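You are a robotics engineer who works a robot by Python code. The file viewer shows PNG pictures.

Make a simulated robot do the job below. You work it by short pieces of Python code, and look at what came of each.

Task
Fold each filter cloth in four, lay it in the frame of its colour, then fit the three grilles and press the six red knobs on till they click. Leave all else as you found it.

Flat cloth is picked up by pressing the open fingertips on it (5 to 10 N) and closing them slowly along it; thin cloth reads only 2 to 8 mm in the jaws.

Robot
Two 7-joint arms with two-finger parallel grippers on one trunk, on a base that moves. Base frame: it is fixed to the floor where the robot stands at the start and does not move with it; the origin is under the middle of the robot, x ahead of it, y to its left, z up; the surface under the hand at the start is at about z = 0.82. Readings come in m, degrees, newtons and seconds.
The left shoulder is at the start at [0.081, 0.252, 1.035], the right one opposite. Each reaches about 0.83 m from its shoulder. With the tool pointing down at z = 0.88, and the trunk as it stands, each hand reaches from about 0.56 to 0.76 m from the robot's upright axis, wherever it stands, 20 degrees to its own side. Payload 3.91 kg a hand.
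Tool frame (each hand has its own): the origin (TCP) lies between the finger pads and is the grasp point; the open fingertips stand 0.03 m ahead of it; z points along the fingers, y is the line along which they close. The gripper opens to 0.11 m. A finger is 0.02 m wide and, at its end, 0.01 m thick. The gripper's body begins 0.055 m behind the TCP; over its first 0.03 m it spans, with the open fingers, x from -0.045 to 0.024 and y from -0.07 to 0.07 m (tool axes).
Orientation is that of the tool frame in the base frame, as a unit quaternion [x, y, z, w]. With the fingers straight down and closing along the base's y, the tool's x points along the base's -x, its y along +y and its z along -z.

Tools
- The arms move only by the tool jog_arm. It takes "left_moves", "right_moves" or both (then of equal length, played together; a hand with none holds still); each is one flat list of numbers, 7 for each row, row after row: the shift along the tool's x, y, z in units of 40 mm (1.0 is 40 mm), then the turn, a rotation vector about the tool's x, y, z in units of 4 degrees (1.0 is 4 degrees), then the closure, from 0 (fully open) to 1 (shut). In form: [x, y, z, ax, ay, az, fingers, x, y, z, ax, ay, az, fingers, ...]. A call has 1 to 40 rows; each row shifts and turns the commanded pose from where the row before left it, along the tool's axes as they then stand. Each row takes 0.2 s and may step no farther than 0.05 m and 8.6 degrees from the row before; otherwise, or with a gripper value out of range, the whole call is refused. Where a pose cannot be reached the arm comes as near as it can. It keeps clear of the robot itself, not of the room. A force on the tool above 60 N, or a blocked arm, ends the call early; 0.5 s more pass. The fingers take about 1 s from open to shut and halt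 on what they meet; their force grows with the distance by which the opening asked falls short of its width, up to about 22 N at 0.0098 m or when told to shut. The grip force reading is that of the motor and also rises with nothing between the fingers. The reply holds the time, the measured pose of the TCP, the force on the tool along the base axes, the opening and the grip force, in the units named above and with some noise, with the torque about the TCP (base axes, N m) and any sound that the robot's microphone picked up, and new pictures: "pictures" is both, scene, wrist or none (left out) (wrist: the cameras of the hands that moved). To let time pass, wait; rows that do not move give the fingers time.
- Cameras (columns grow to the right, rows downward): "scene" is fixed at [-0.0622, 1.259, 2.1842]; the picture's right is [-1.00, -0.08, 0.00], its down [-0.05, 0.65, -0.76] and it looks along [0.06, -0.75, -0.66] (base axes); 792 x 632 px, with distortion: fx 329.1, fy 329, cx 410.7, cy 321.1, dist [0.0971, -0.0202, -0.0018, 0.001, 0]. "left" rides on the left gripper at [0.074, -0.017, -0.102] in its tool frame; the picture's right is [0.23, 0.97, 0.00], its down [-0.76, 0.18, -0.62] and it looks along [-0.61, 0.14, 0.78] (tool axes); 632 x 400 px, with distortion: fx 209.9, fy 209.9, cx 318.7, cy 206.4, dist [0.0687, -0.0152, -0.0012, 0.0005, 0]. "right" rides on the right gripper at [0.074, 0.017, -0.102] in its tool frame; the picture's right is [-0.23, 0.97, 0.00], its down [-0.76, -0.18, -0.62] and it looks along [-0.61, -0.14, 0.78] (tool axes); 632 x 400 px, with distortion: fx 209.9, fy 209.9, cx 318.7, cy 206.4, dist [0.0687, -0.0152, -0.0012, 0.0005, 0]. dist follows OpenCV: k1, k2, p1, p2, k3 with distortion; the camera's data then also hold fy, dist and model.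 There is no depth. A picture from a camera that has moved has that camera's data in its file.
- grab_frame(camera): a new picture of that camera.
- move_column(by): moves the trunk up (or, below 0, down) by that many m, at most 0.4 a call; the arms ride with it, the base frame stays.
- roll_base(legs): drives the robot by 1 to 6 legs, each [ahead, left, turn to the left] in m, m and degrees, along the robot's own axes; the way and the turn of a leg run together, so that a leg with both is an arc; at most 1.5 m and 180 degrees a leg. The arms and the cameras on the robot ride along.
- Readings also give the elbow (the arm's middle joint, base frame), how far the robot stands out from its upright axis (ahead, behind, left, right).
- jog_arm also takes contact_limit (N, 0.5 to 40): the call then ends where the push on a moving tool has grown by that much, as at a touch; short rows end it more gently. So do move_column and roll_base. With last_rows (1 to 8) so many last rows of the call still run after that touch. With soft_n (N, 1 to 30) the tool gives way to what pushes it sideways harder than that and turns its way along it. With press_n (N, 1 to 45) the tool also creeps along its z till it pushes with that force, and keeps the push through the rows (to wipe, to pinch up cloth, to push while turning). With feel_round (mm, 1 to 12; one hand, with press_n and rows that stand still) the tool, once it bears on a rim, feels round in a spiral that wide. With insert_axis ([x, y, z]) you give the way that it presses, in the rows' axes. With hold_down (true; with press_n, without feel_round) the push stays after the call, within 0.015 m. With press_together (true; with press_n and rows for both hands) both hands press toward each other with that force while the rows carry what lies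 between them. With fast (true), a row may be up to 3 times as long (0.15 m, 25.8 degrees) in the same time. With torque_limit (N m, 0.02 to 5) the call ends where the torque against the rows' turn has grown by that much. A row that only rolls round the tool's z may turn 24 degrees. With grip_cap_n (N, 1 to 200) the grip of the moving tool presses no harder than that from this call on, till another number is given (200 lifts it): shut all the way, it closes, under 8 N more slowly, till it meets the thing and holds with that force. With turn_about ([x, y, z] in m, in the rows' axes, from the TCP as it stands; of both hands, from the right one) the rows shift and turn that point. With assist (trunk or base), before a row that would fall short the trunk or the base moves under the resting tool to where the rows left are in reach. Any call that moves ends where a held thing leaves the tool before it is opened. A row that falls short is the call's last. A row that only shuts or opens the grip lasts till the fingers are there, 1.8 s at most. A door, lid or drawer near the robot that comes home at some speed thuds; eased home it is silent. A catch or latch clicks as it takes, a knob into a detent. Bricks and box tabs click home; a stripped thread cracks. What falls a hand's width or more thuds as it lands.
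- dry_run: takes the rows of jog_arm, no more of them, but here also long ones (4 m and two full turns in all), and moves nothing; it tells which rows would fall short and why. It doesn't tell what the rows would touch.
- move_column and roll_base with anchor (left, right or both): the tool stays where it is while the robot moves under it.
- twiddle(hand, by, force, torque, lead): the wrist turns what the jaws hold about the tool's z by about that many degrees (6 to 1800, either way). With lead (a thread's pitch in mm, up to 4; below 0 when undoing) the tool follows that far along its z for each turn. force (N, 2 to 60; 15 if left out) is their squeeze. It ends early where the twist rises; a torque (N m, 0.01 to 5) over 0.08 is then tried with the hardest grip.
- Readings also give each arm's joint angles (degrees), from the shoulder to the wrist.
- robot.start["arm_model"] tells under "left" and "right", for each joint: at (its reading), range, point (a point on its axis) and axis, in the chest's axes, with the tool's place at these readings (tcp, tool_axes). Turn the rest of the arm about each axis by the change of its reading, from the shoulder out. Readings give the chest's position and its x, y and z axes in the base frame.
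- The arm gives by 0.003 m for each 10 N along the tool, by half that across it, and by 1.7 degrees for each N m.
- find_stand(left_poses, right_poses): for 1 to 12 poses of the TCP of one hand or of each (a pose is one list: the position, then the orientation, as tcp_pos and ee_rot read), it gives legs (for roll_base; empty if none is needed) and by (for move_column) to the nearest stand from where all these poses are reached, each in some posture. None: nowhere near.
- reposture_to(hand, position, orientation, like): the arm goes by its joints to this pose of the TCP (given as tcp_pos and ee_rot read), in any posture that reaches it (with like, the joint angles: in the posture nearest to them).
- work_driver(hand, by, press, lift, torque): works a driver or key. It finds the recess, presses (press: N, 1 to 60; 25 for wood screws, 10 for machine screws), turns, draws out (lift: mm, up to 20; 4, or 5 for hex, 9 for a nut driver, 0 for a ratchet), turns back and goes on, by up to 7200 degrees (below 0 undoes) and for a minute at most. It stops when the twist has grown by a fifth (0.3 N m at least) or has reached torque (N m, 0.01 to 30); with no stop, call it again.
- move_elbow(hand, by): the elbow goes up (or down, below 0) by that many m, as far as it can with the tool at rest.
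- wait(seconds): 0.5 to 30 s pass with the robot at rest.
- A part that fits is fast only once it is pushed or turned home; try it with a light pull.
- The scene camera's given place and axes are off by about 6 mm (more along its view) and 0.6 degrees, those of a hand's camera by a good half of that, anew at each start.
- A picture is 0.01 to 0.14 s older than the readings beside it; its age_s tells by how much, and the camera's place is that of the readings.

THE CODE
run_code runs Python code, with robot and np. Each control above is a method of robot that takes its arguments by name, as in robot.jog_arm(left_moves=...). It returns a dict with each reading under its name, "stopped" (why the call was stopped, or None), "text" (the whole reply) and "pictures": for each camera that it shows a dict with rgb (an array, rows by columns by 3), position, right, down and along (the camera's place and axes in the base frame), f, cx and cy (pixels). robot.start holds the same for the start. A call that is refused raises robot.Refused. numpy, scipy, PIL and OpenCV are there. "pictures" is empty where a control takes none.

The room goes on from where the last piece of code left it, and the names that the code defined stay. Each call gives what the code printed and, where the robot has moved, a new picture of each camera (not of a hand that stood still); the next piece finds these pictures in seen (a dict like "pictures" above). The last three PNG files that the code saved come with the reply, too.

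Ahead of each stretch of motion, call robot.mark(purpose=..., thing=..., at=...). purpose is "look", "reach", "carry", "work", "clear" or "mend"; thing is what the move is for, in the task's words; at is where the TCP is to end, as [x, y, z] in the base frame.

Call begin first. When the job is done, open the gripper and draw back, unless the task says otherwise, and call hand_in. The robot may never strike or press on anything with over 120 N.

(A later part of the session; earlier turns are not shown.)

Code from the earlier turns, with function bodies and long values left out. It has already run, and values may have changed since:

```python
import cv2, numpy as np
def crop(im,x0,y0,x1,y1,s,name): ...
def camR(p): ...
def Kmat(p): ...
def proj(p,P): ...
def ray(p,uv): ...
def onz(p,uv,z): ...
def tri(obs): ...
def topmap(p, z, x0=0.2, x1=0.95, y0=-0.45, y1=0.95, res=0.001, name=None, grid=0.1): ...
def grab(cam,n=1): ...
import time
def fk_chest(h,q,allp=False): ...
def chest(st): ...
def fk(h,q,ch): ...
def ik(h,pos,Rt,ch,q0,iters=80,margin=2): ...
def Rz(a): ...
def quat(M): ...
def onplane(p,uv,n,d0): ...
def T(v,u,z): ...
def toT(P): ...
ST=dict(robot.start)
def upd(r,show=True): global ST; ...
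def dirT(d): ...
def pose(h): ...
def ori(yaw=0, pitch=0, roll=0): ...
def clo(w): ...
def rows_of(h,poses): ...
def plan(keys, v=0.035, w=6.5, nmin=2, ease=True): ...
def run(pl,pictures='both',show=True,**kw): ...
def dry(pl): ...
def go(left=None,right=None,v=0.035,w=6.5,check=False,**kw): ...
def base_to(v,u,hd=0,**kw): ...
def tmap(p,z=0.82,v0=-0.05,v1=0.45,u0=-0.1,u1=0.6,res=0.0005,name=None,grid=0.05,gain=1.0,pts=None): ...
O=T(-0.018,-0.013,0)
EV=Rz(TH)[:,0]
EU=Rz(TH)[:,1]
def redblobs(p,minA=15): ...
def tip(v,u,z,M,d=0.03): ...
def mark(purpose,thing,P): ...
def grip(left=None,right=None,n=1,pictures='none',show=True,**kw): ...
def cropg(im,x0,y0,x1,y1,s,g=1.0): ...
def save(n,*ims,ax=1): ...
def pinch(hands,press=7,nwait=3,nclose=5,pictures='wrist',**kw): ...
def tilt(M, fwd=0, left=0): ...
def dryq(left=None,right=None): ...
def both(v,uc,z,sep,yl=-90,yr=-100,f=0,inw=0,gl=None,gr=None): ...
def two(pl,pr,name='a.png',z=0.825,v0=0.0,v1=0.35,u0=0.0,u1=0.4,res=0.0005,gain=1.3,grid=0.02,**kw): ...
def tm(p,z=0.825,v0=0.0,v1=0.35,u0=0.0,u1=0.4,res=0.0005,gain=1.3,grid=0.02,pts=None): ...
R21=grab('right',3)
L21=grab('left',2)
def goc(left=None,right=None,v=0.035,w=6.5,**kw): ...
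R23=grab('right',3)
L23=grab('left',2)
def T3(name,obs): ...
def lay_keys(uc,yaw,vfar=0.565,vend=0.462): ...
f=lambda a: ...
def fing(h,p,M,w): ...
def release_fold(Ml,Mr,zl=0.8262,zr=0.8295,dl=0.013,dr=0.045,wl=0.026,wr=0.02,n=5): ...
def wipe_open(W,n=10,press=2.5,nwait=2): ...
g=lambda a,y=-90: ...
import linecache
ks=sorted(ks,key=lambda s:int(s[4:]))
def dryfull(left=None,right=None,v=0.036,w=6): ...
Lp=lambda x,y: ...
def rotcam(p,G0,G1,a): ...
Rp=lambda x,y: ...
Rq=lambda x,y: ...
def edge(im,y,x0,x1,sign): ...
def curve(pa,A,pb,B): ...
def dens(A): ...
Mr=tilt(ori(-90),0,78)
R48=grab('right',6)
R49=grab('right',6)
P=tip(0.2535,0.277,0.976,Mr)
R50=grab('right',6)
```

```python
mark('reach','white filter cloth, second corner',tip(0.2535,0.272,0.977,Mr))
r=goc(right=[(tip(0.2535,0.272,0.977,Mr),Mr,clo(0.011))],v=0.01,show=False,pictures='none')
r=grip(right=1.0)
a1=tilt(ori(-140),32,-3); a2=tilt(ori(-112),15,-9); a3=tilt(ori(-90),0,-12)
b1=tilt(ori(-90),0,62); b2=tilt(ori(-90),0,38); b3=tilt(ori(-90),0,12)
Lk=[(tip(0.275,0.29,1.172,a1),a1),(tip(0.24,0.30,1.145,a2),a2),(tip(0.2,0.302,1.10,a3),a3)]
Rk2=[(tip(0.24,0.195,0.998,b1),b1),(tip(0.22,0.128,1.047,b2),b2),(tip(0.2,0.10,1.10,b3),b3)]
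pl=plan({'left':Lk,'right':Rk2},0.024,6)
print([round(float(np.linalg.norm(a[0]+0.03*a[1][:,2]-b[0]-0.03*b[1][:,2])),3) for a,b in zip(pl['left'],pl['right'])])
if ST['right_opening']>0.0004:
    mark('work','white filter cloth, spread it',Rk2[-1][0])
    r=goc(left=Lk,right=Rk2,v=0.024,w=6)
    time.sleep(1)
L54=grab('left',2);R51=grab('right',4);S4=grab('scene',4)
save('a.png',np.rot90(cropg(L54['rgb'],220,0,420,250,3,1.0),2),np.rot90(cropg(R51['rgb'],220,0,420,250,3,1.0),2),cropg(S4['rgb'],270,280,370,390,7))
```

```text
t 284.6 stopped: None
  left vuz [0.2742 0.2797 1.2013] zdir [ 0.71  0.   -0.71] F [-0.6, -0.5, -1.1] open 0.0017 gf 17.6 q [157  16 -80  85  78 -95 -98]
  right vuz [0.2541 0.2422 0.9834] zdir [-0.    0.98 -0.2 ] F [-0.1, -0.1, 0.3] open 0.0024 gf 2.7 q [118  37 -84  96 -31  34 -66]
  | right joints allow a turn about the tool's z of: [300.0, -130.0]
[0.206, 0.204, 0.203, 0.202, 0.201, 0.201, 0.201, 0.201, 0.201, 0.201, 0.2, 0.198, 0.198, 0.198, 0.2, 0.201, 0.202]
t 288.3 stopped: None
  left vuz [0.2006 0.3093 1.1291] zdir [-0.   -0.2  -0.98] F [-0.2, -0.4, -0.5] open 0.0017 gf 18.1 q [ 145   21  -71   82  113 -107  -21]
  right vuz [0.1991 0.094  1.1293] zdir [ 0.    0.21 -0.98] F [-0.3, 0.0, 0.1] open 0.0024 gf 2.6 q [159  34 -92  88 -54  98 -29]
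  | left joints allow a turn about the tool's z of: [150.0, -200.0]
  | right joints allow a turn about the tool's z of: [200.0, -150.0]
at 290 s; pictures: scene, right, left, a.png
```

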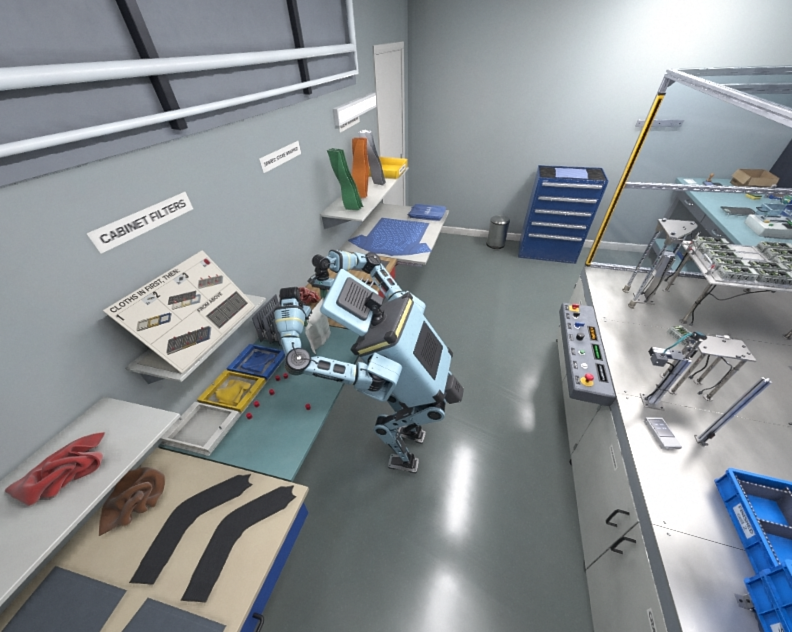

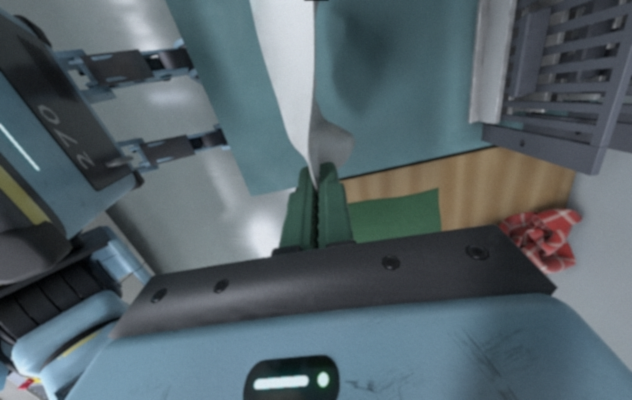

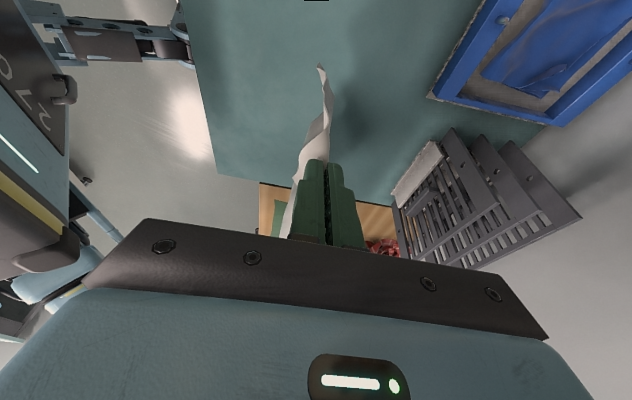

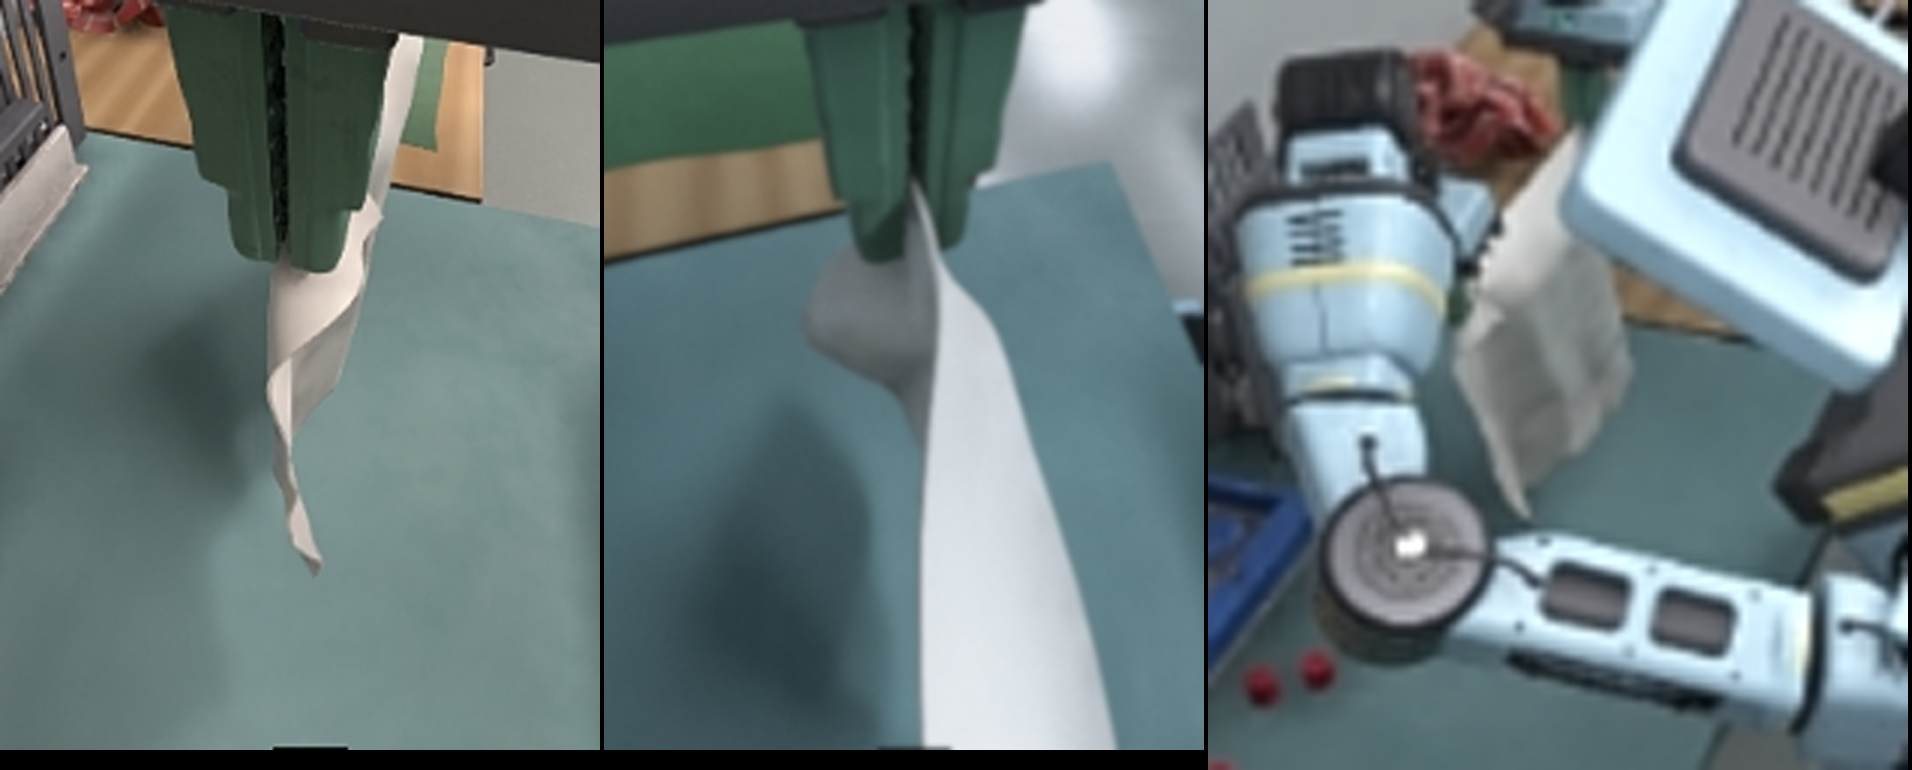

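```python
S4=grab('scene',8); L54=grab('left',3); R51=grab('right',6)
d=ray(L54,(320,64))[0]
for z in(0.87,0.88,0.89,0.90): print(z,toT(onz(L54,[(320,64)],z)[0]))
# scene picture on the plane of the cloth
vs=0.198
us=np.arange(0.40,0.0,-0.0005); zs=np.arange(1.15,0.83,-0.0005)
U,Z=np.meshgrid(us,zs); Pw=O+EV*(vs+0.01)+EU*(U[...,None]+0.02)+Z[...,None]*np.array([0,0,1.])
uv=proj(S4,Pw).astype(np.float32)
im=cv2.remap(S4['rgb'],uv[...,0],uv[...,1],cv2.INTER_CUBIC)
for z in np.arange(0.85,1.15,0.05): y=int((1.15-z)/0.0005); cv2.line(im,(0,y),(799,y),(255,0,255),1); cv2.putText(im,'%.2f'%z,(2,y-3),0,0.5,(255,0,255),1)
for u in np.arange(0.05,0.4,0.05): x=int((0.4-u)/0.0005); cv2.line(im,(x,0),(x,639),(255,0,255),1); cv2.putText(im,'%.2f'%u,(x+2,14),0,0.5,(255,0,255),1)
save('a.png',im)
print(ST['right_opening'],ST['right_grasp_force'])
```

```text
0.87 [0.1933 0.3    0.87  ]
0.88 [0.193 0.303 0.88 ]
0.89 [0.1927 0.306  0.89  ]
0.9 [0.1925 0.309  0.9   ]
0.0024 2.6
at 290 s; pictures: a.png
```

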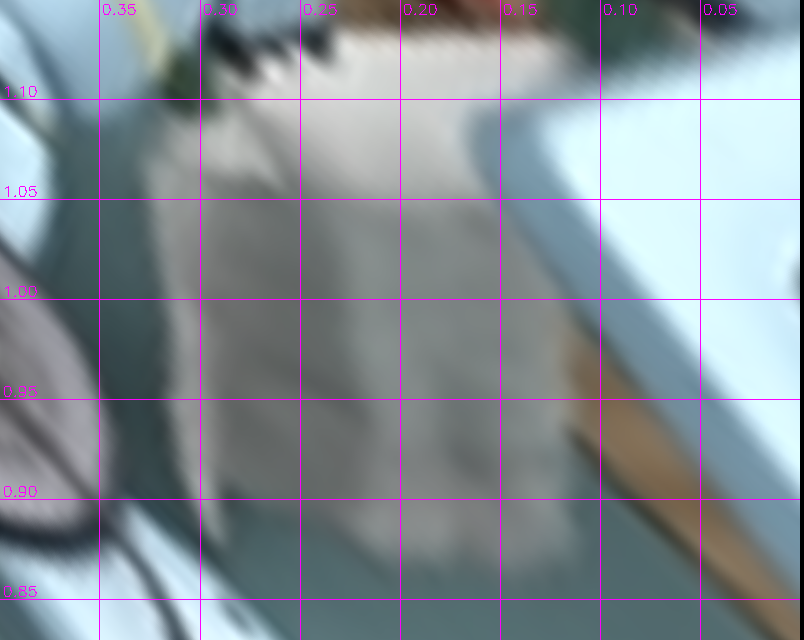

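```python
sp=0.206
seq=[both(0.13,0.2,1.08,sp,inw=18,yr=-90),both(0.085,0.2,1.058,sp,inw=21,yr=-90),both(0.118,0.2,1.012,sp,inw=18,yr=-90),both(0.205,0.2,0.922,sp,inw=9,yr=-90),both(0.275,0.2,0.863,sp,inw=4,yr=-90),both(0.315,0.2,0.85,sp,inw=4,yr=-90)]
kl=[s[0] for s in seq];kr=[s[1] for s in seq]
mark('work','white filter cloth, lay it flat',kl[-1][0])
r=goc(left=kl,right=kr,v=0.025)
L55=grab('left',3);R52=grab('right',4);S5=grab('scene',5)
two(L55,R52,v1=0.38,gain=1.0)
crop(S5['rgb'],260,270,390,400,6,'b.png')
```

```text
t 294.4 stopped: None
  left vuz [0.3154 0.3051 0.8801] zdir [ 0.   -0.07 -1.  ] F [-0.2, -0.6, -0.9] open 0.0017 gf 17.5 q [125  15 -86  69  92 -91 -37]
  right vuz [0.3149 0.0941 0.8792] zdir [ 0.    0.07 -1.  ] F [-0.1, -0.1, 0.3] open 0.0024 gf 2.8 q [132  27 -98  77 -79  85 -39]
  | left joints allow a turn about the tool's z of: [130.0, -210.0]
  | right joints allow a turn about the tool's z of: [230.0, -130.0]
at 295 s; pictures: scene, right, left, a.png, b.png
```

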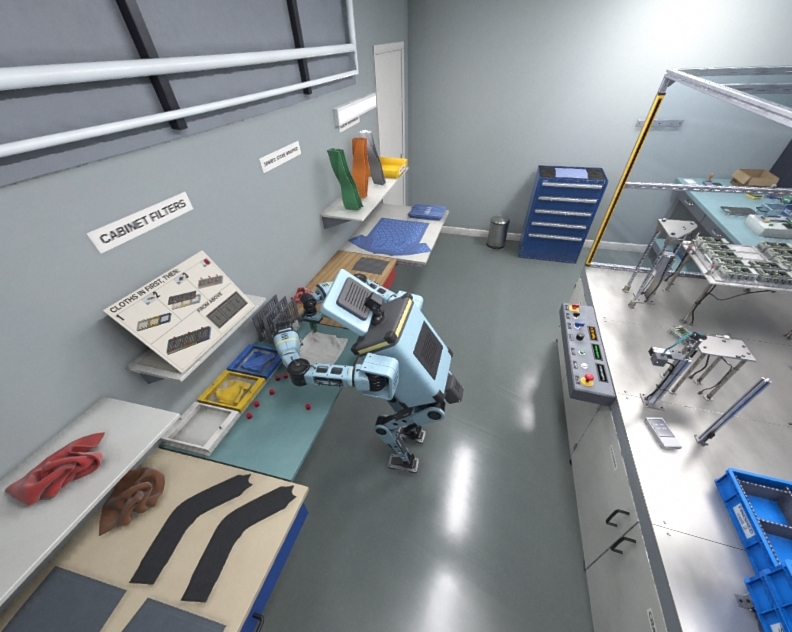

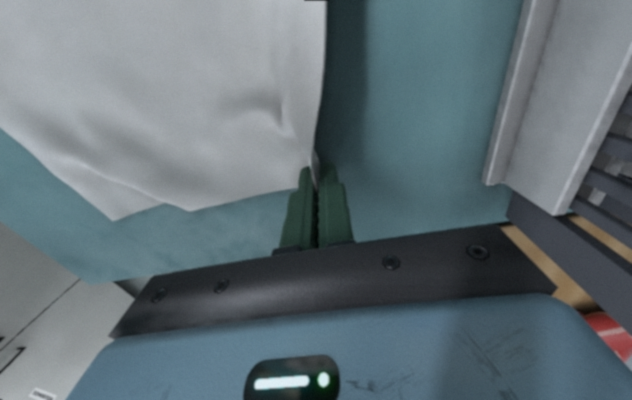

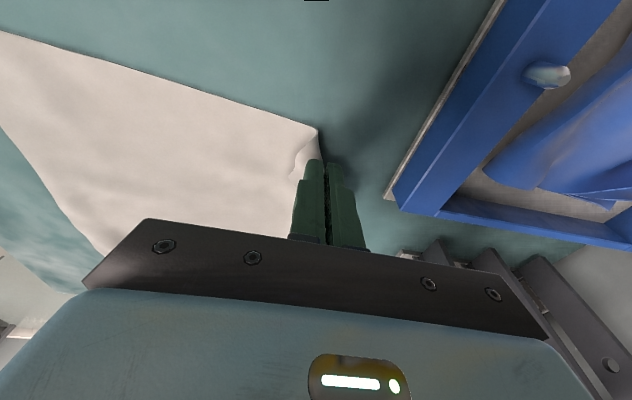

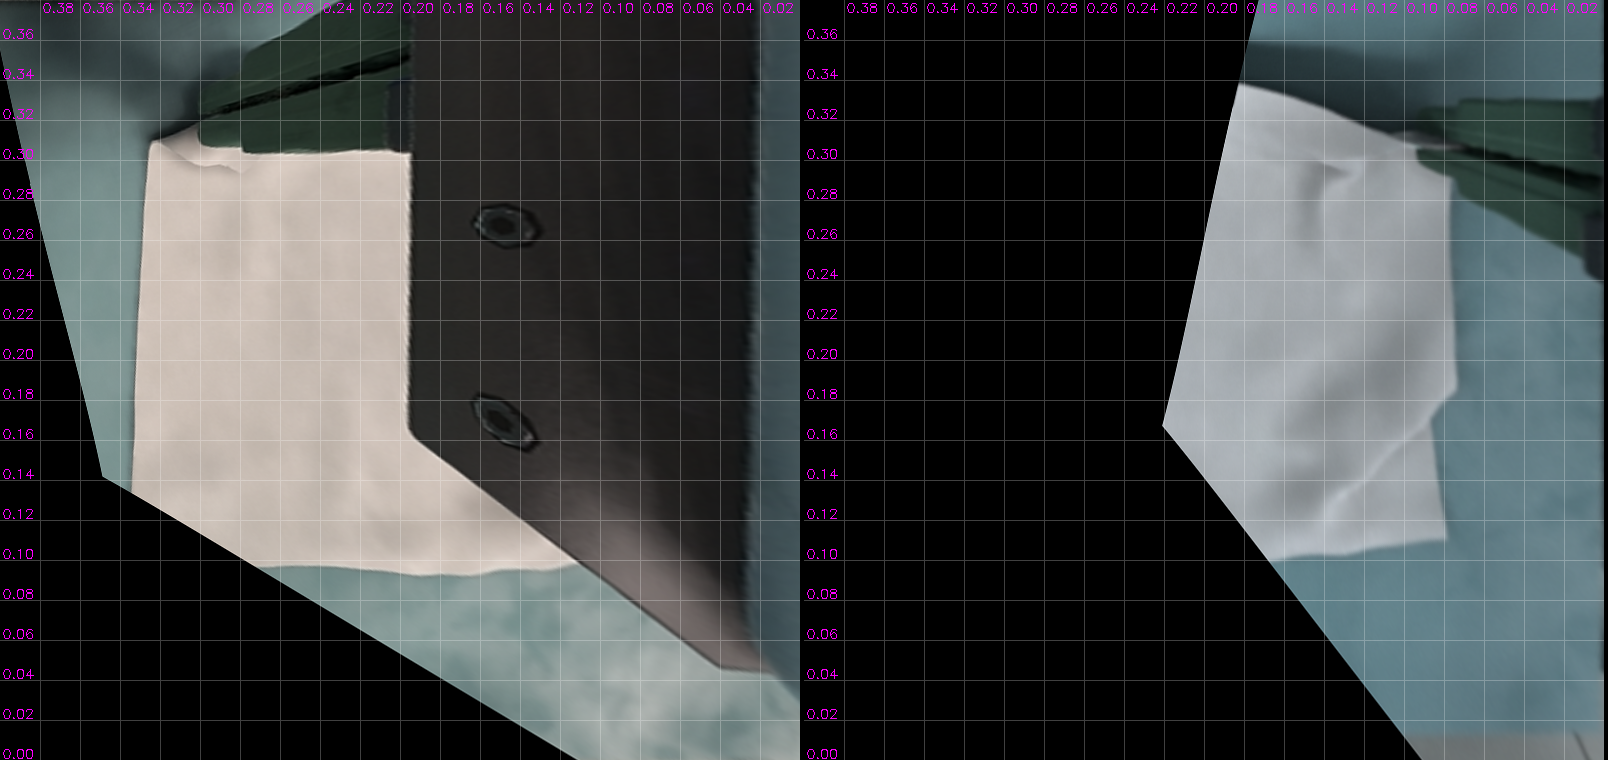

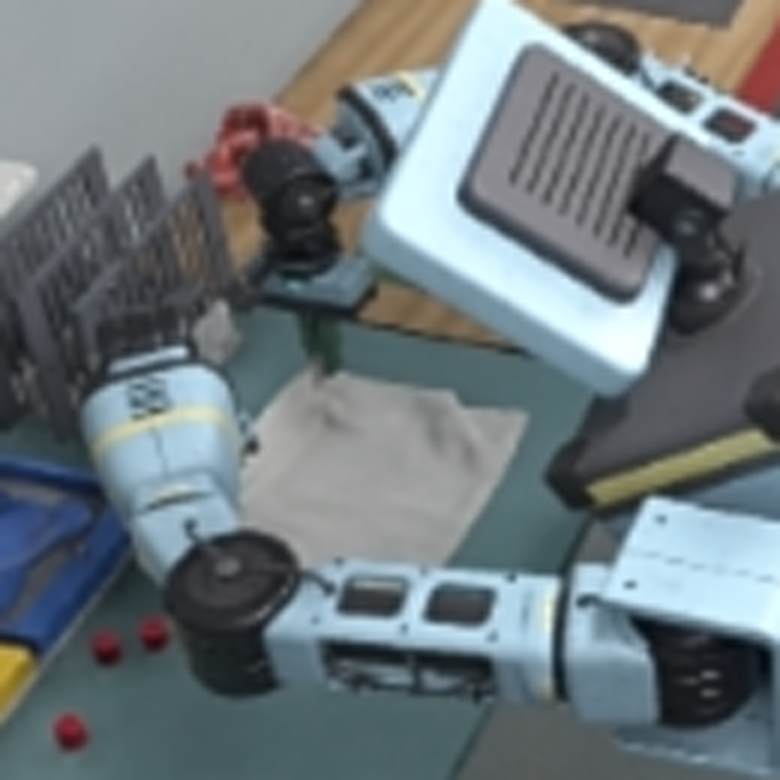

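```python
def tl(fw,lf,y=-90): return tilt(ori(y),fw,lf)
kl=[(tip(0.292,0.309,0.895,tl(5,-5)),tl(5,-5)),(tip(0.24,0.314,0.922,tl(12,-7)),tl(12,-7)),(tip(0.175,0.318,0.888,tl(18,-8)),tl(18,-8))]
kr=[(tip(0.292,0.092,0.895,tl(8,5)),tl(8,5)),(tip(0.24,0.093,0.922,tl(20,7)),tl(20,7)),(tip(0.175,0.094,0.888,tl(30,8)),tl(30,8))]
fl=(tip(0.125,0.319,0.836,tl(20,-8)),tl(20,-8)); fr=(tip(0.122,0.094,0.836,tl(36,8)),tl(36,8))
print(dryfull(left=kl+[fl],right=kr+[fr]))
mark('work','white filter cloth, first fold',fl[0])
r=goc(left=kl,right=kr,v=0.022)
L56=grab('left',3);R53=grab('right',4)
two(L56,R53,v0=0.05,v1=0.3,u0=0.02,u1=0.42,gain=1.0)
```

```text
(10, 'right hand would fall short: row 8, 9, 10 (row 8: joint 4 at its end (1 is at the shoulder); short by 0.003 m and 0.0 degrees; the last pose is in reach with the trunk moved by 0.1 m; with assist the robot looks for a place from w')
t 297.1 stopped: None
  left vuz [0.1657 0.3211 0.917 ] zdir [ 0.3  -0.14 -0.94] F [-0.7, -1.9, -0.6] open 0.0017 gf 18.1 q [129  34 -85 122  81 -86  -3]
  right vuz [0.1594 0.0911 0.9147] zdir [ 0.5   0.13 -0.86] F [0.6, 1.5, 0.3] open 0.0024 gf 3.6 q [ 141   47 -100  137 -110   76    4]
  | left joints allow a turn about the tool's z of: [170.0, -180.0]
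  | right joints allow a turn about the tool's z of: [170.0, -180.0]
at 297 s; pictures: scene, right, left, a.png
```

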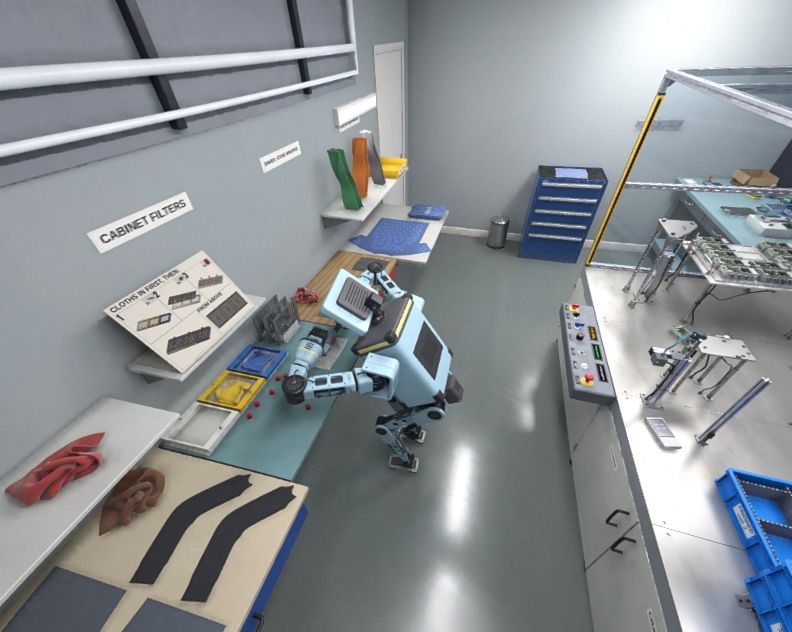

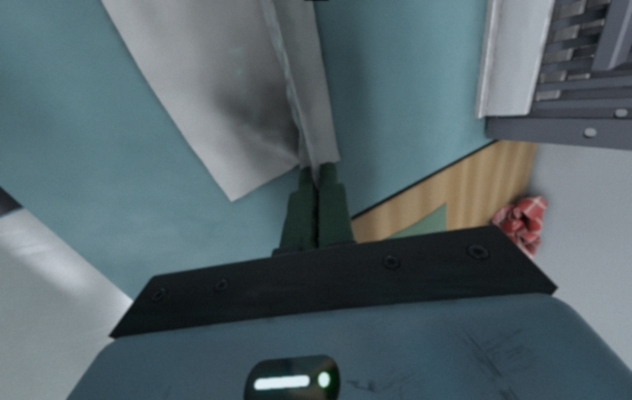

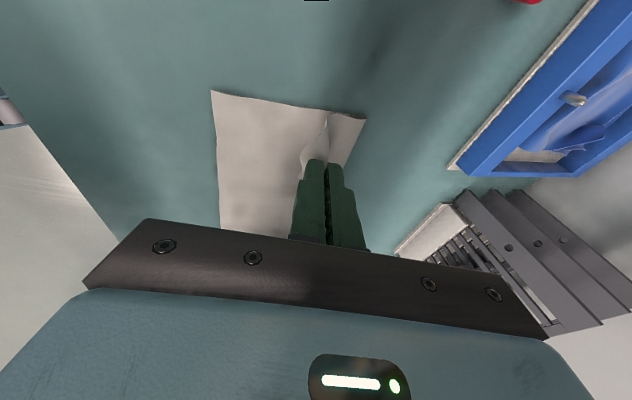

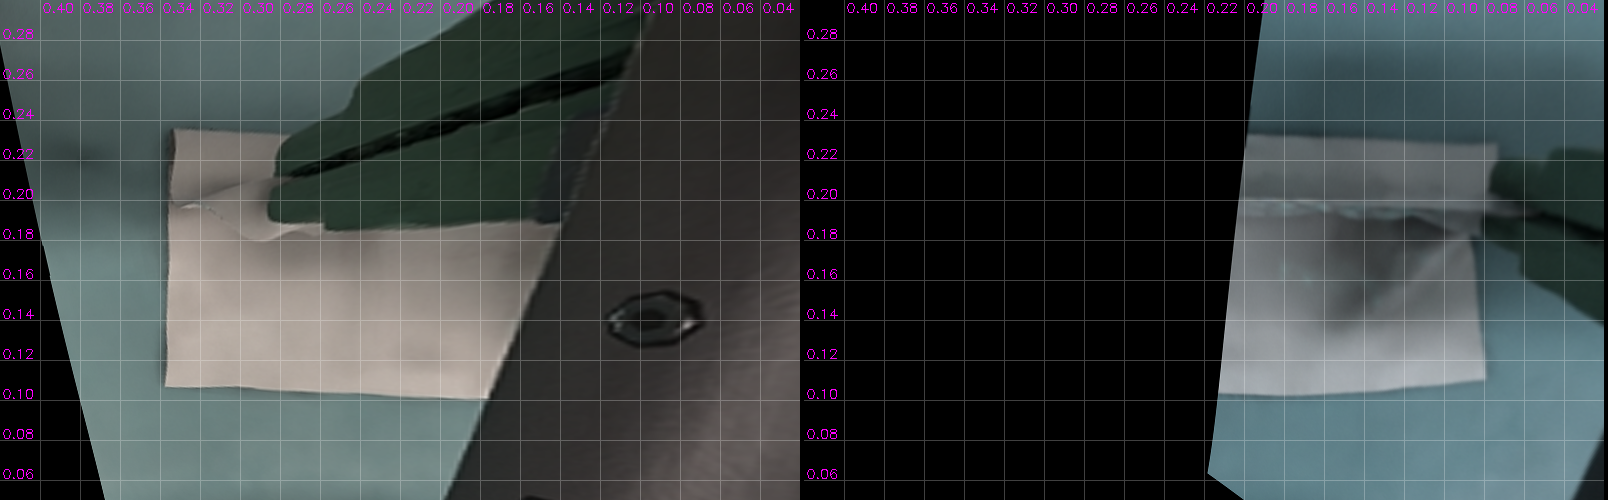

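```python
fl=(tip(0.132,0.3205,0.836,tl(18,-6)),tl(18,-6))
for fw,lf in[(32,8),(30,8),(28,8),(25,8),(22,8)]:
    fr=(tip(0.125,0.098,0.836,tl(fw,lf)),tl(fw,lf))
    kl=[(tip(0.148,0.319,0.862,tl(18,-7)),tl(18,-7)),fl]; kr=[(tip(0.144,0.0965,0.862,tl((fw+30)/2,8)),tl((fw+30)/2,8)),fr]
    t=dryfull(left=kl,right=kr,v=0.016); print(fw,t)
    if t[1].startswith('every'): break
mark('work','white filter cloth, first fold',fl[0])
r=goc(left=kl,right=kr,v=0.016)
L57=grab('left',3);R54=grab('right',4)
save('a.png',np.rot90(cropg(L57['rgb'],200,40,460,250,3,1.0),2),np.rot90(cropg(R54['rgb'],200,0,460,250,3,1.2),2))
```

```text
32 (7, 'right hand would fall short: row 5, 6 (row 5: joint 4 at its end (1 is at the shoulder); short by 0.013 m and 1.0 degrees; the last pose is in reach with the trunk moved by 0.1 m; with assist the robot looks for a place from which')
30 (7, 'right hand would fall short: row 5, 6 (row 5: joint 4 at its end (1 is at the shoulder); short by 0.007 m and 0.0 degrees; the last pose is in reach with the trunk moved by 0.05 m; with assist the robot looks for a place from whic')
28 (6, 'right hand would fall short: row 5 (row 5: joint 4 at its end (1 is at the shoulder); short by 0.007 m and 0.0 degrees; the last pose is in reach with the trunk moved by 0.05 m; with assist the robot looks for a place from which t')
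25 (6, 'every row is in reach')
t 298.9 stopped: None
  left vuz [0.1232 0.3238 0.8641] zdir [ 0.31 -0.1  -0.95] F [-0.8, -2.7, -0.4] open 0.0017 gf 17.3 q [125  35 -90 132  72 -86   6]
  right vuz [0.1129 0.0935 0.8615] zdir [ 0.42  0.13 -0.9 ] F [0.7, 2.0, 0.0] open 0.0024 gf 3.0 q [ 135   46 -103  143 -116   78   12]
  | left joints allow a turn about the tool's z of: [180.0, -180.0]
  | right joints allow a turn about the tool's z of: [170.0, -200.0]
at 299 s; pictures: scene, right, left, a.png
```

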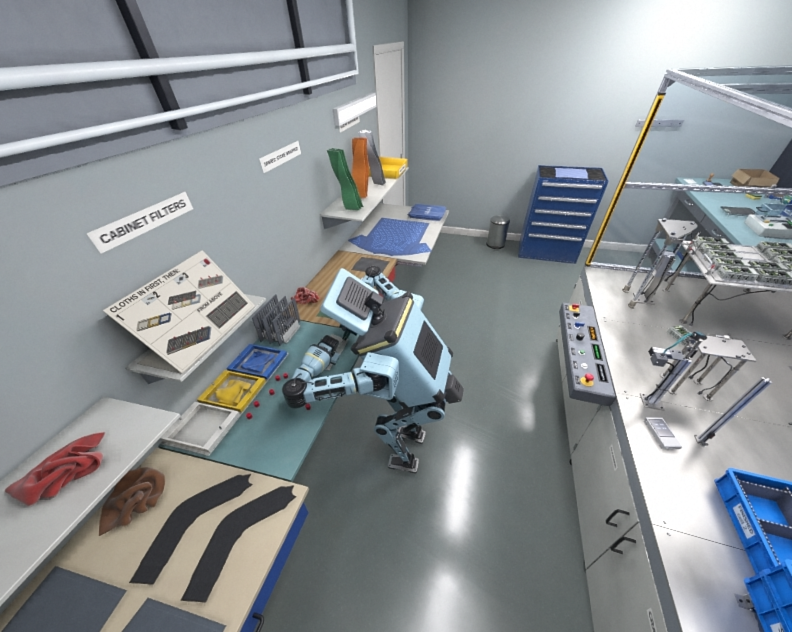

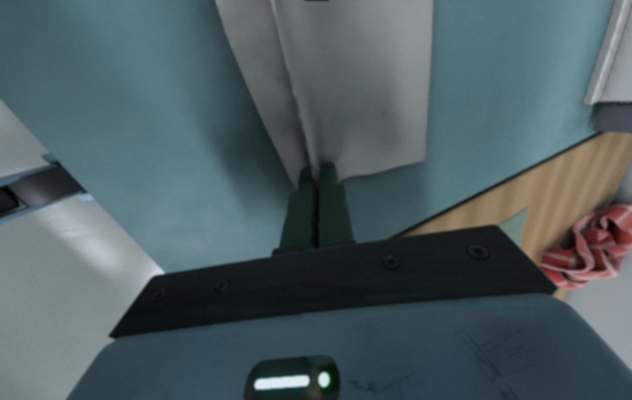

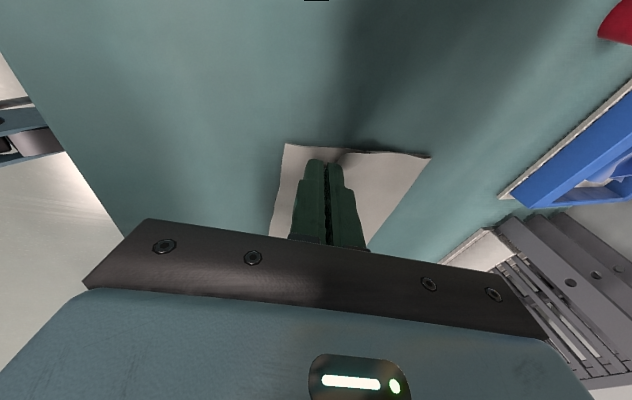

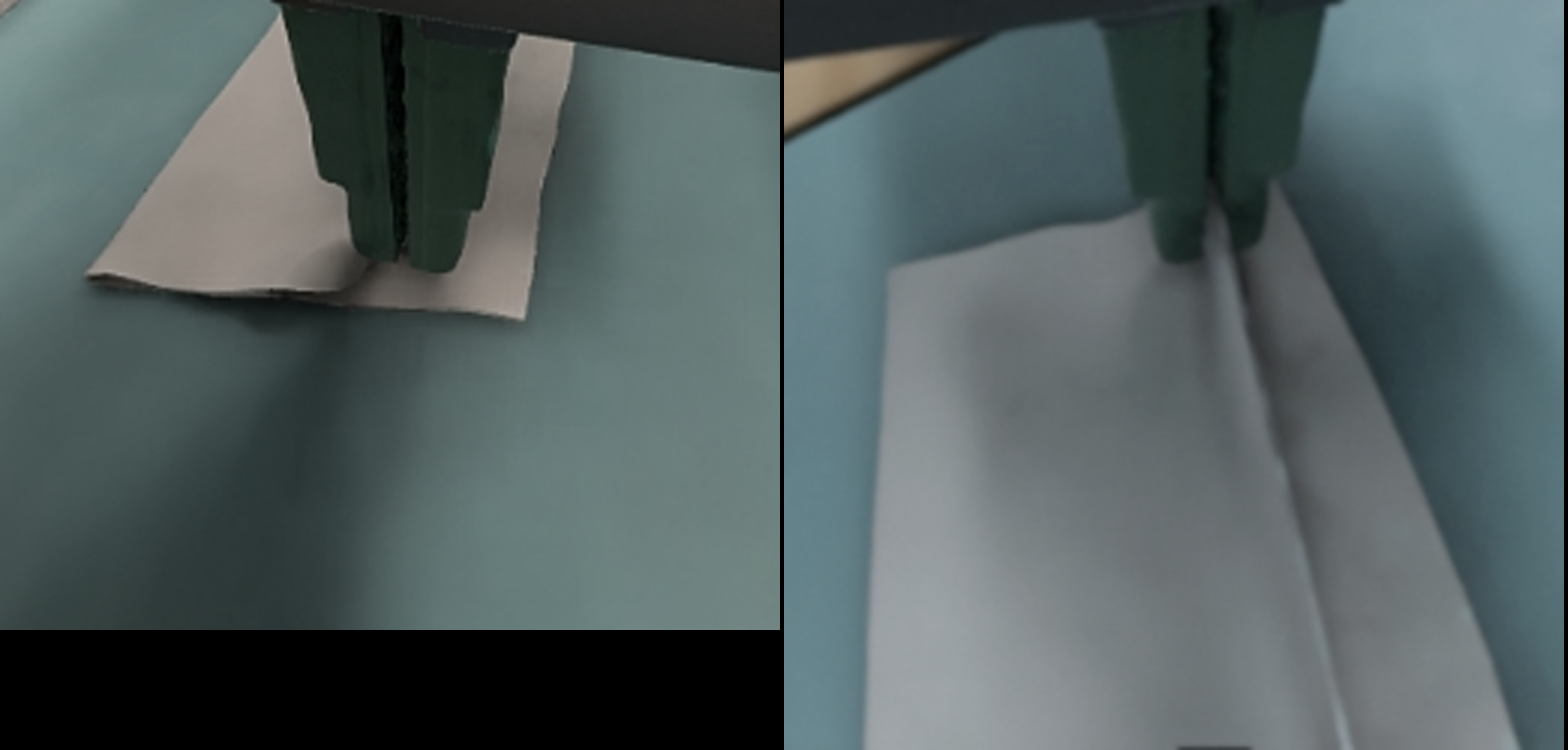

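```python
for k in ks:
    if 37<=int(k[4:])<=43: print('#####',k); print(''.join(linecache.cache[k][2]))
two(L21,R21,v0=0.03,v1=0.3,u1=0.3,z=0.828,res=0.0004)
two(L23,R23,name='b.png',v0=0.03,v1=0.3,u1=0.3,z=0.828,res=0.0004)
```

```text
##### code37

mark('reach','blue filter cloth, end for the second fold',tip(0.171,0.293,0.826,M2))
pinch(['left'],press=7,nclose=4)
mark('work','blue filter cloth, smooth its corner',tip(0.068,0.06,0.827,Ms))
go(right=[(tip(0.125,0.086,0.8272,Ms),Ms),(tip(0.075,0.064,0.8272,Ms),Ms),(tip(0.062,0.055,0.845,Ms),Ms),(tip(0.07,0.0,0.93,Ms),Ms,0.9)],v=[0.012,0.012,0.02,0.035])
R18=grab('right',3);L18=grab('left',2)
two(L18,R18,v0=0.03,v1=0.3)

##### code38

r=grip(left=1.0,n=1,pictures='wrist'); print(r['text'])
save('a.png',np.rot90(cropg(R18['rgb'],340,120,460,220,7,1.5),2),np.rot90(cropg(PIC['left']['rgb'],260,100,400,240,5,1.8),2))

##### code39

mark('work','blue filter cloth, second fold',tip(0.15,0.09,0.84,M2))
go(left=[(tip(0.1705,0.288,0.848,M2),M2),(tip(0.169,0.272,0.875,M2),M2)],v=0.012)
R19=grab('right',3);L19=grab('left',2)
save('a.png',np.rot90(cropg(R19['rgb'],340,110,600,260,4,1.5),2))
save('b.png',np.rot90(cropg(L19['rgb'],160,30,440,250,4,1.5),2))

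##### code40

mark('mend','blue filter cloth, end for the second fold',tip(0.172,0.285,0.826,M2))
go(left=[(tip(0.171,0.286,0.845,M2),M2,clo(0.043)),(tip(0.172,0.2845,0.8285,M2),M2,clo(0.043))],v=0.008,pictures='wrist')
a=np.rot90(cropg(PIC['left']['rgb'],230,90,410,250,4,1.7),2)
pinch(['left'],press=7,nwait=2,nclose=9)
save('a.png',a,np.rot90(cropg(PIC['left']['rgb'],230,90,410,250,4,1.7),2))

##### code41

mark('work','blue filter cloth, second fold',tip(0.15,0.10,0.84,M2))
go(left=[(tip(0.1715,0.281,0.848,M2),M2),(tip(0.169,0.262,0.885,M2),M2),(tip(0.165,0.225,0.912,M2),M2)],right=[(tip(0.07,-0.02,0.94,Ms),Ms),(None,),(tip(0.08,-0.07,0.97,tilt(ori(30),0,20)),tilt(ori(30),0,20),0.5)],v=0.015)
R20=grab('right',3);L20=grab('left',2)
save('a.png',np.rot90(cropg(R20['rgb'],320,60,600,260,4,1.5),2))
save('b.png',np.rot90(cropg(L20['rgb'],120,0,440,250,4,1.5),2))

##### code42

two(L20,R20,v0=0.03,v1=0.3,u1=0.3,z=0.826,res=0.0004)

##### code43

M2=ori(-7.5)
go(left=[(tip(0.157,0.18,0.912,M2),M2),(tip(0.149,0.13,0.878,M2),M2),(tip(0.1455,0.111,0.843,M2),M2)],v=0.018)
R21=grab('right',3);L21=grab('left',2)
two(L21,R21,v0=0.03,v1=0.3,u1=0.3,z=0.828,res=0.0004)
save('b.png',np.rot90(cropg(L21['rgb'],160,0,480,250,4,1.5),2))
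at 299 s; pictures: a.png, b.png
```

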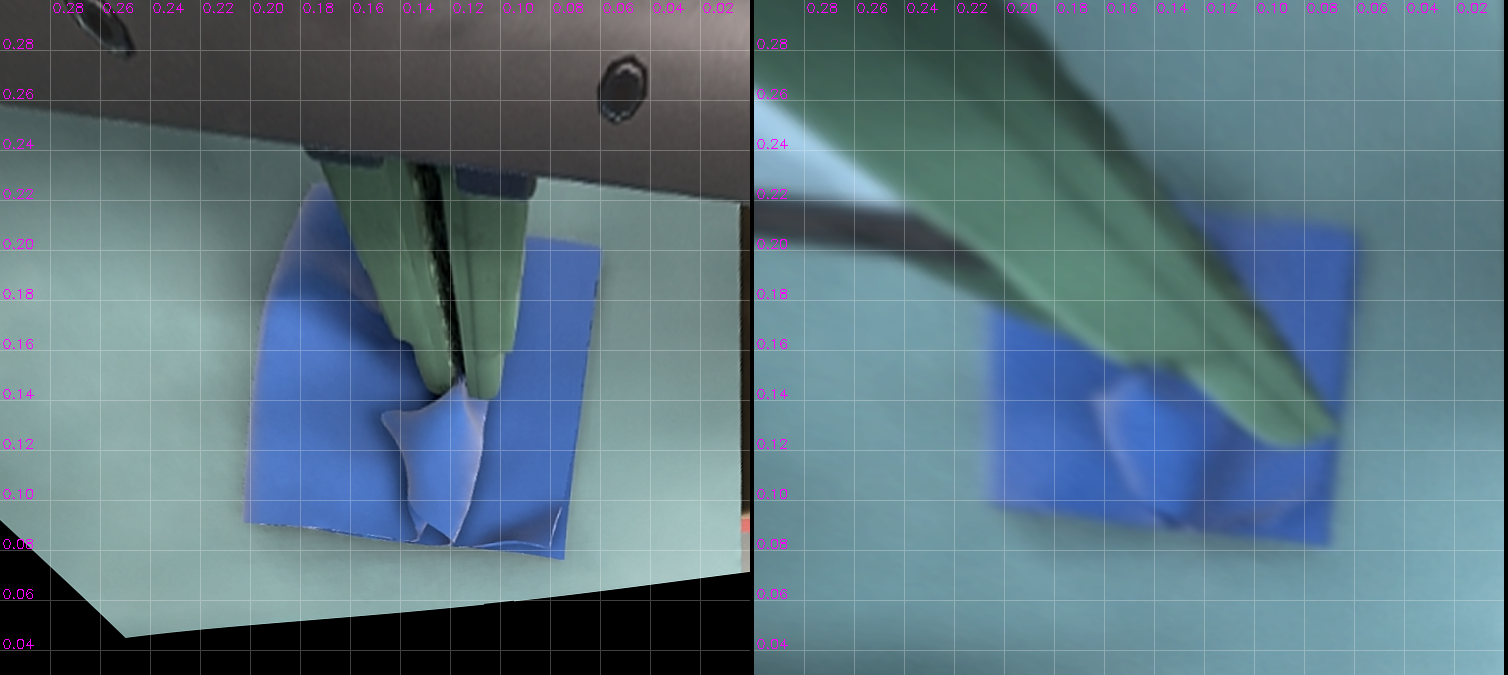

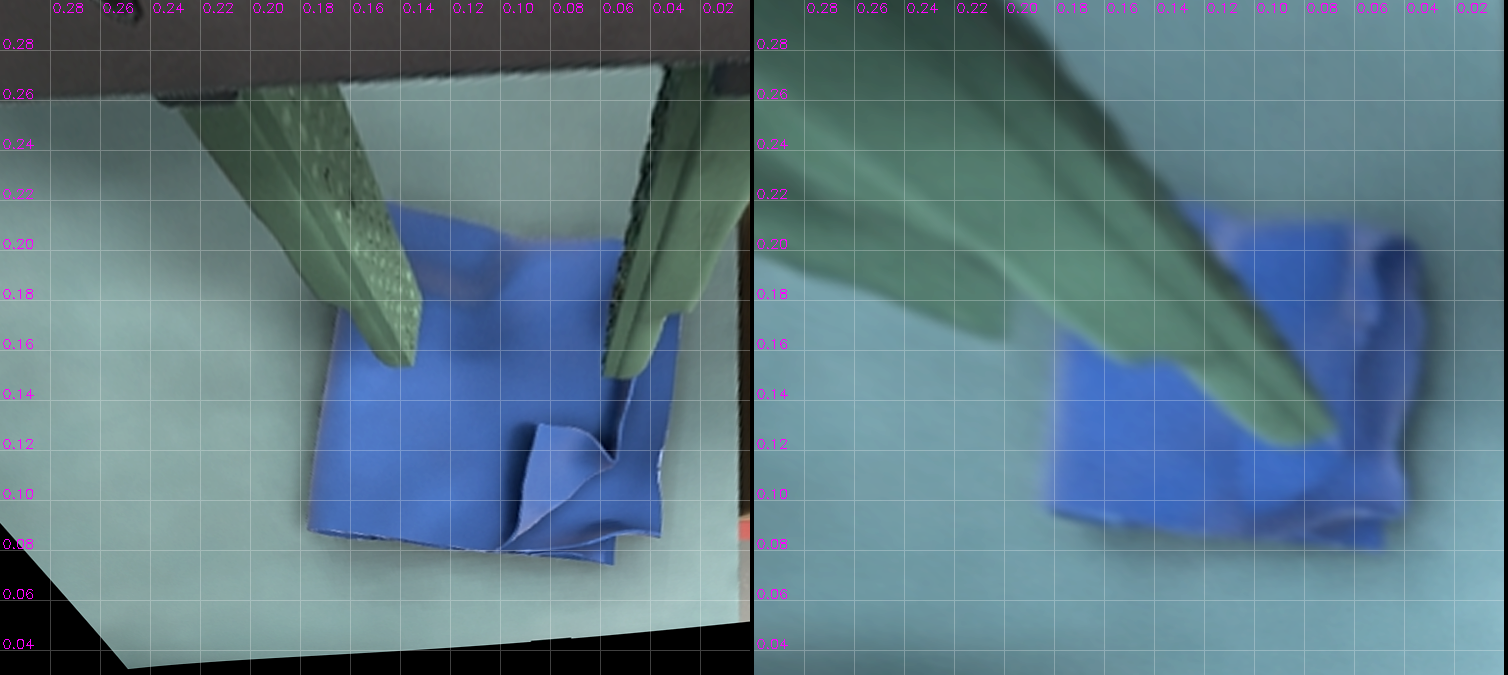

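```python
kl=[(tip(0.121,0.3205,0.834,tl(14,-6)),tl(14,-6),clo(0.022)),(tip(0.106,0.3205,0.835,tl(10,-6)),tl(10,-6),clo(0.026)),(tip(0.10,0.322,0.875,tl(8,-6)),tl(8,-6),clo(0.026))]
kr=[(tip(0.114,0.098,0.834,tl(20,8)),tl(20,8),clo(0.022)),(tip(0.099,0.098,0.835,tl(14,8)),tl(14,8),clo(0.026)),(tip(0.095,0.098,0.875,tl(10,8)),tl(10,8),clo(0.026))]
mark('clear','white filter cloth',kl[-1][0])
r=goc(left=kl,right=kr,v=[0.004,0.008,0.02])
L58=grab('left',3);R55=grab('right',4)
two(L58,R55,v0=0.05,v1=0.3,u0=0.02,u1=0.42,gain=1.0)
save('b.png',np.rot90(cropg(L58['rgb'],220,40,480,250,3,1.0),2),np.rot90(cropg(R55['rgb'],220,0,480,250,3,1.1),2))
```

```text
t 301.1 stopped: None
  left vuz [0.0957 0.3259 0.9048] zdir [ 0.15 -0.1  -0.98] F [-0.3, -0.5, -0.6] open 0.0265 gf 0.1 q [129  35 -84 130  90 -89   5]
  right vuz [0.09   0.0938 0.9051] zdir [ 0.17  0.14 -0.98] F [0.1, 0.1, 0.2] open 0.0265 gf 0.1 q [141  47 -97 137 -87  78   2]
  | left joints allow a turn about the tool's z of: [170.0, -160.0]
  | right joints allow a turn about the tool's z of: [170.0, -170.0]
at 301 s; pictures: scene, right, left, a.png, b.png
```

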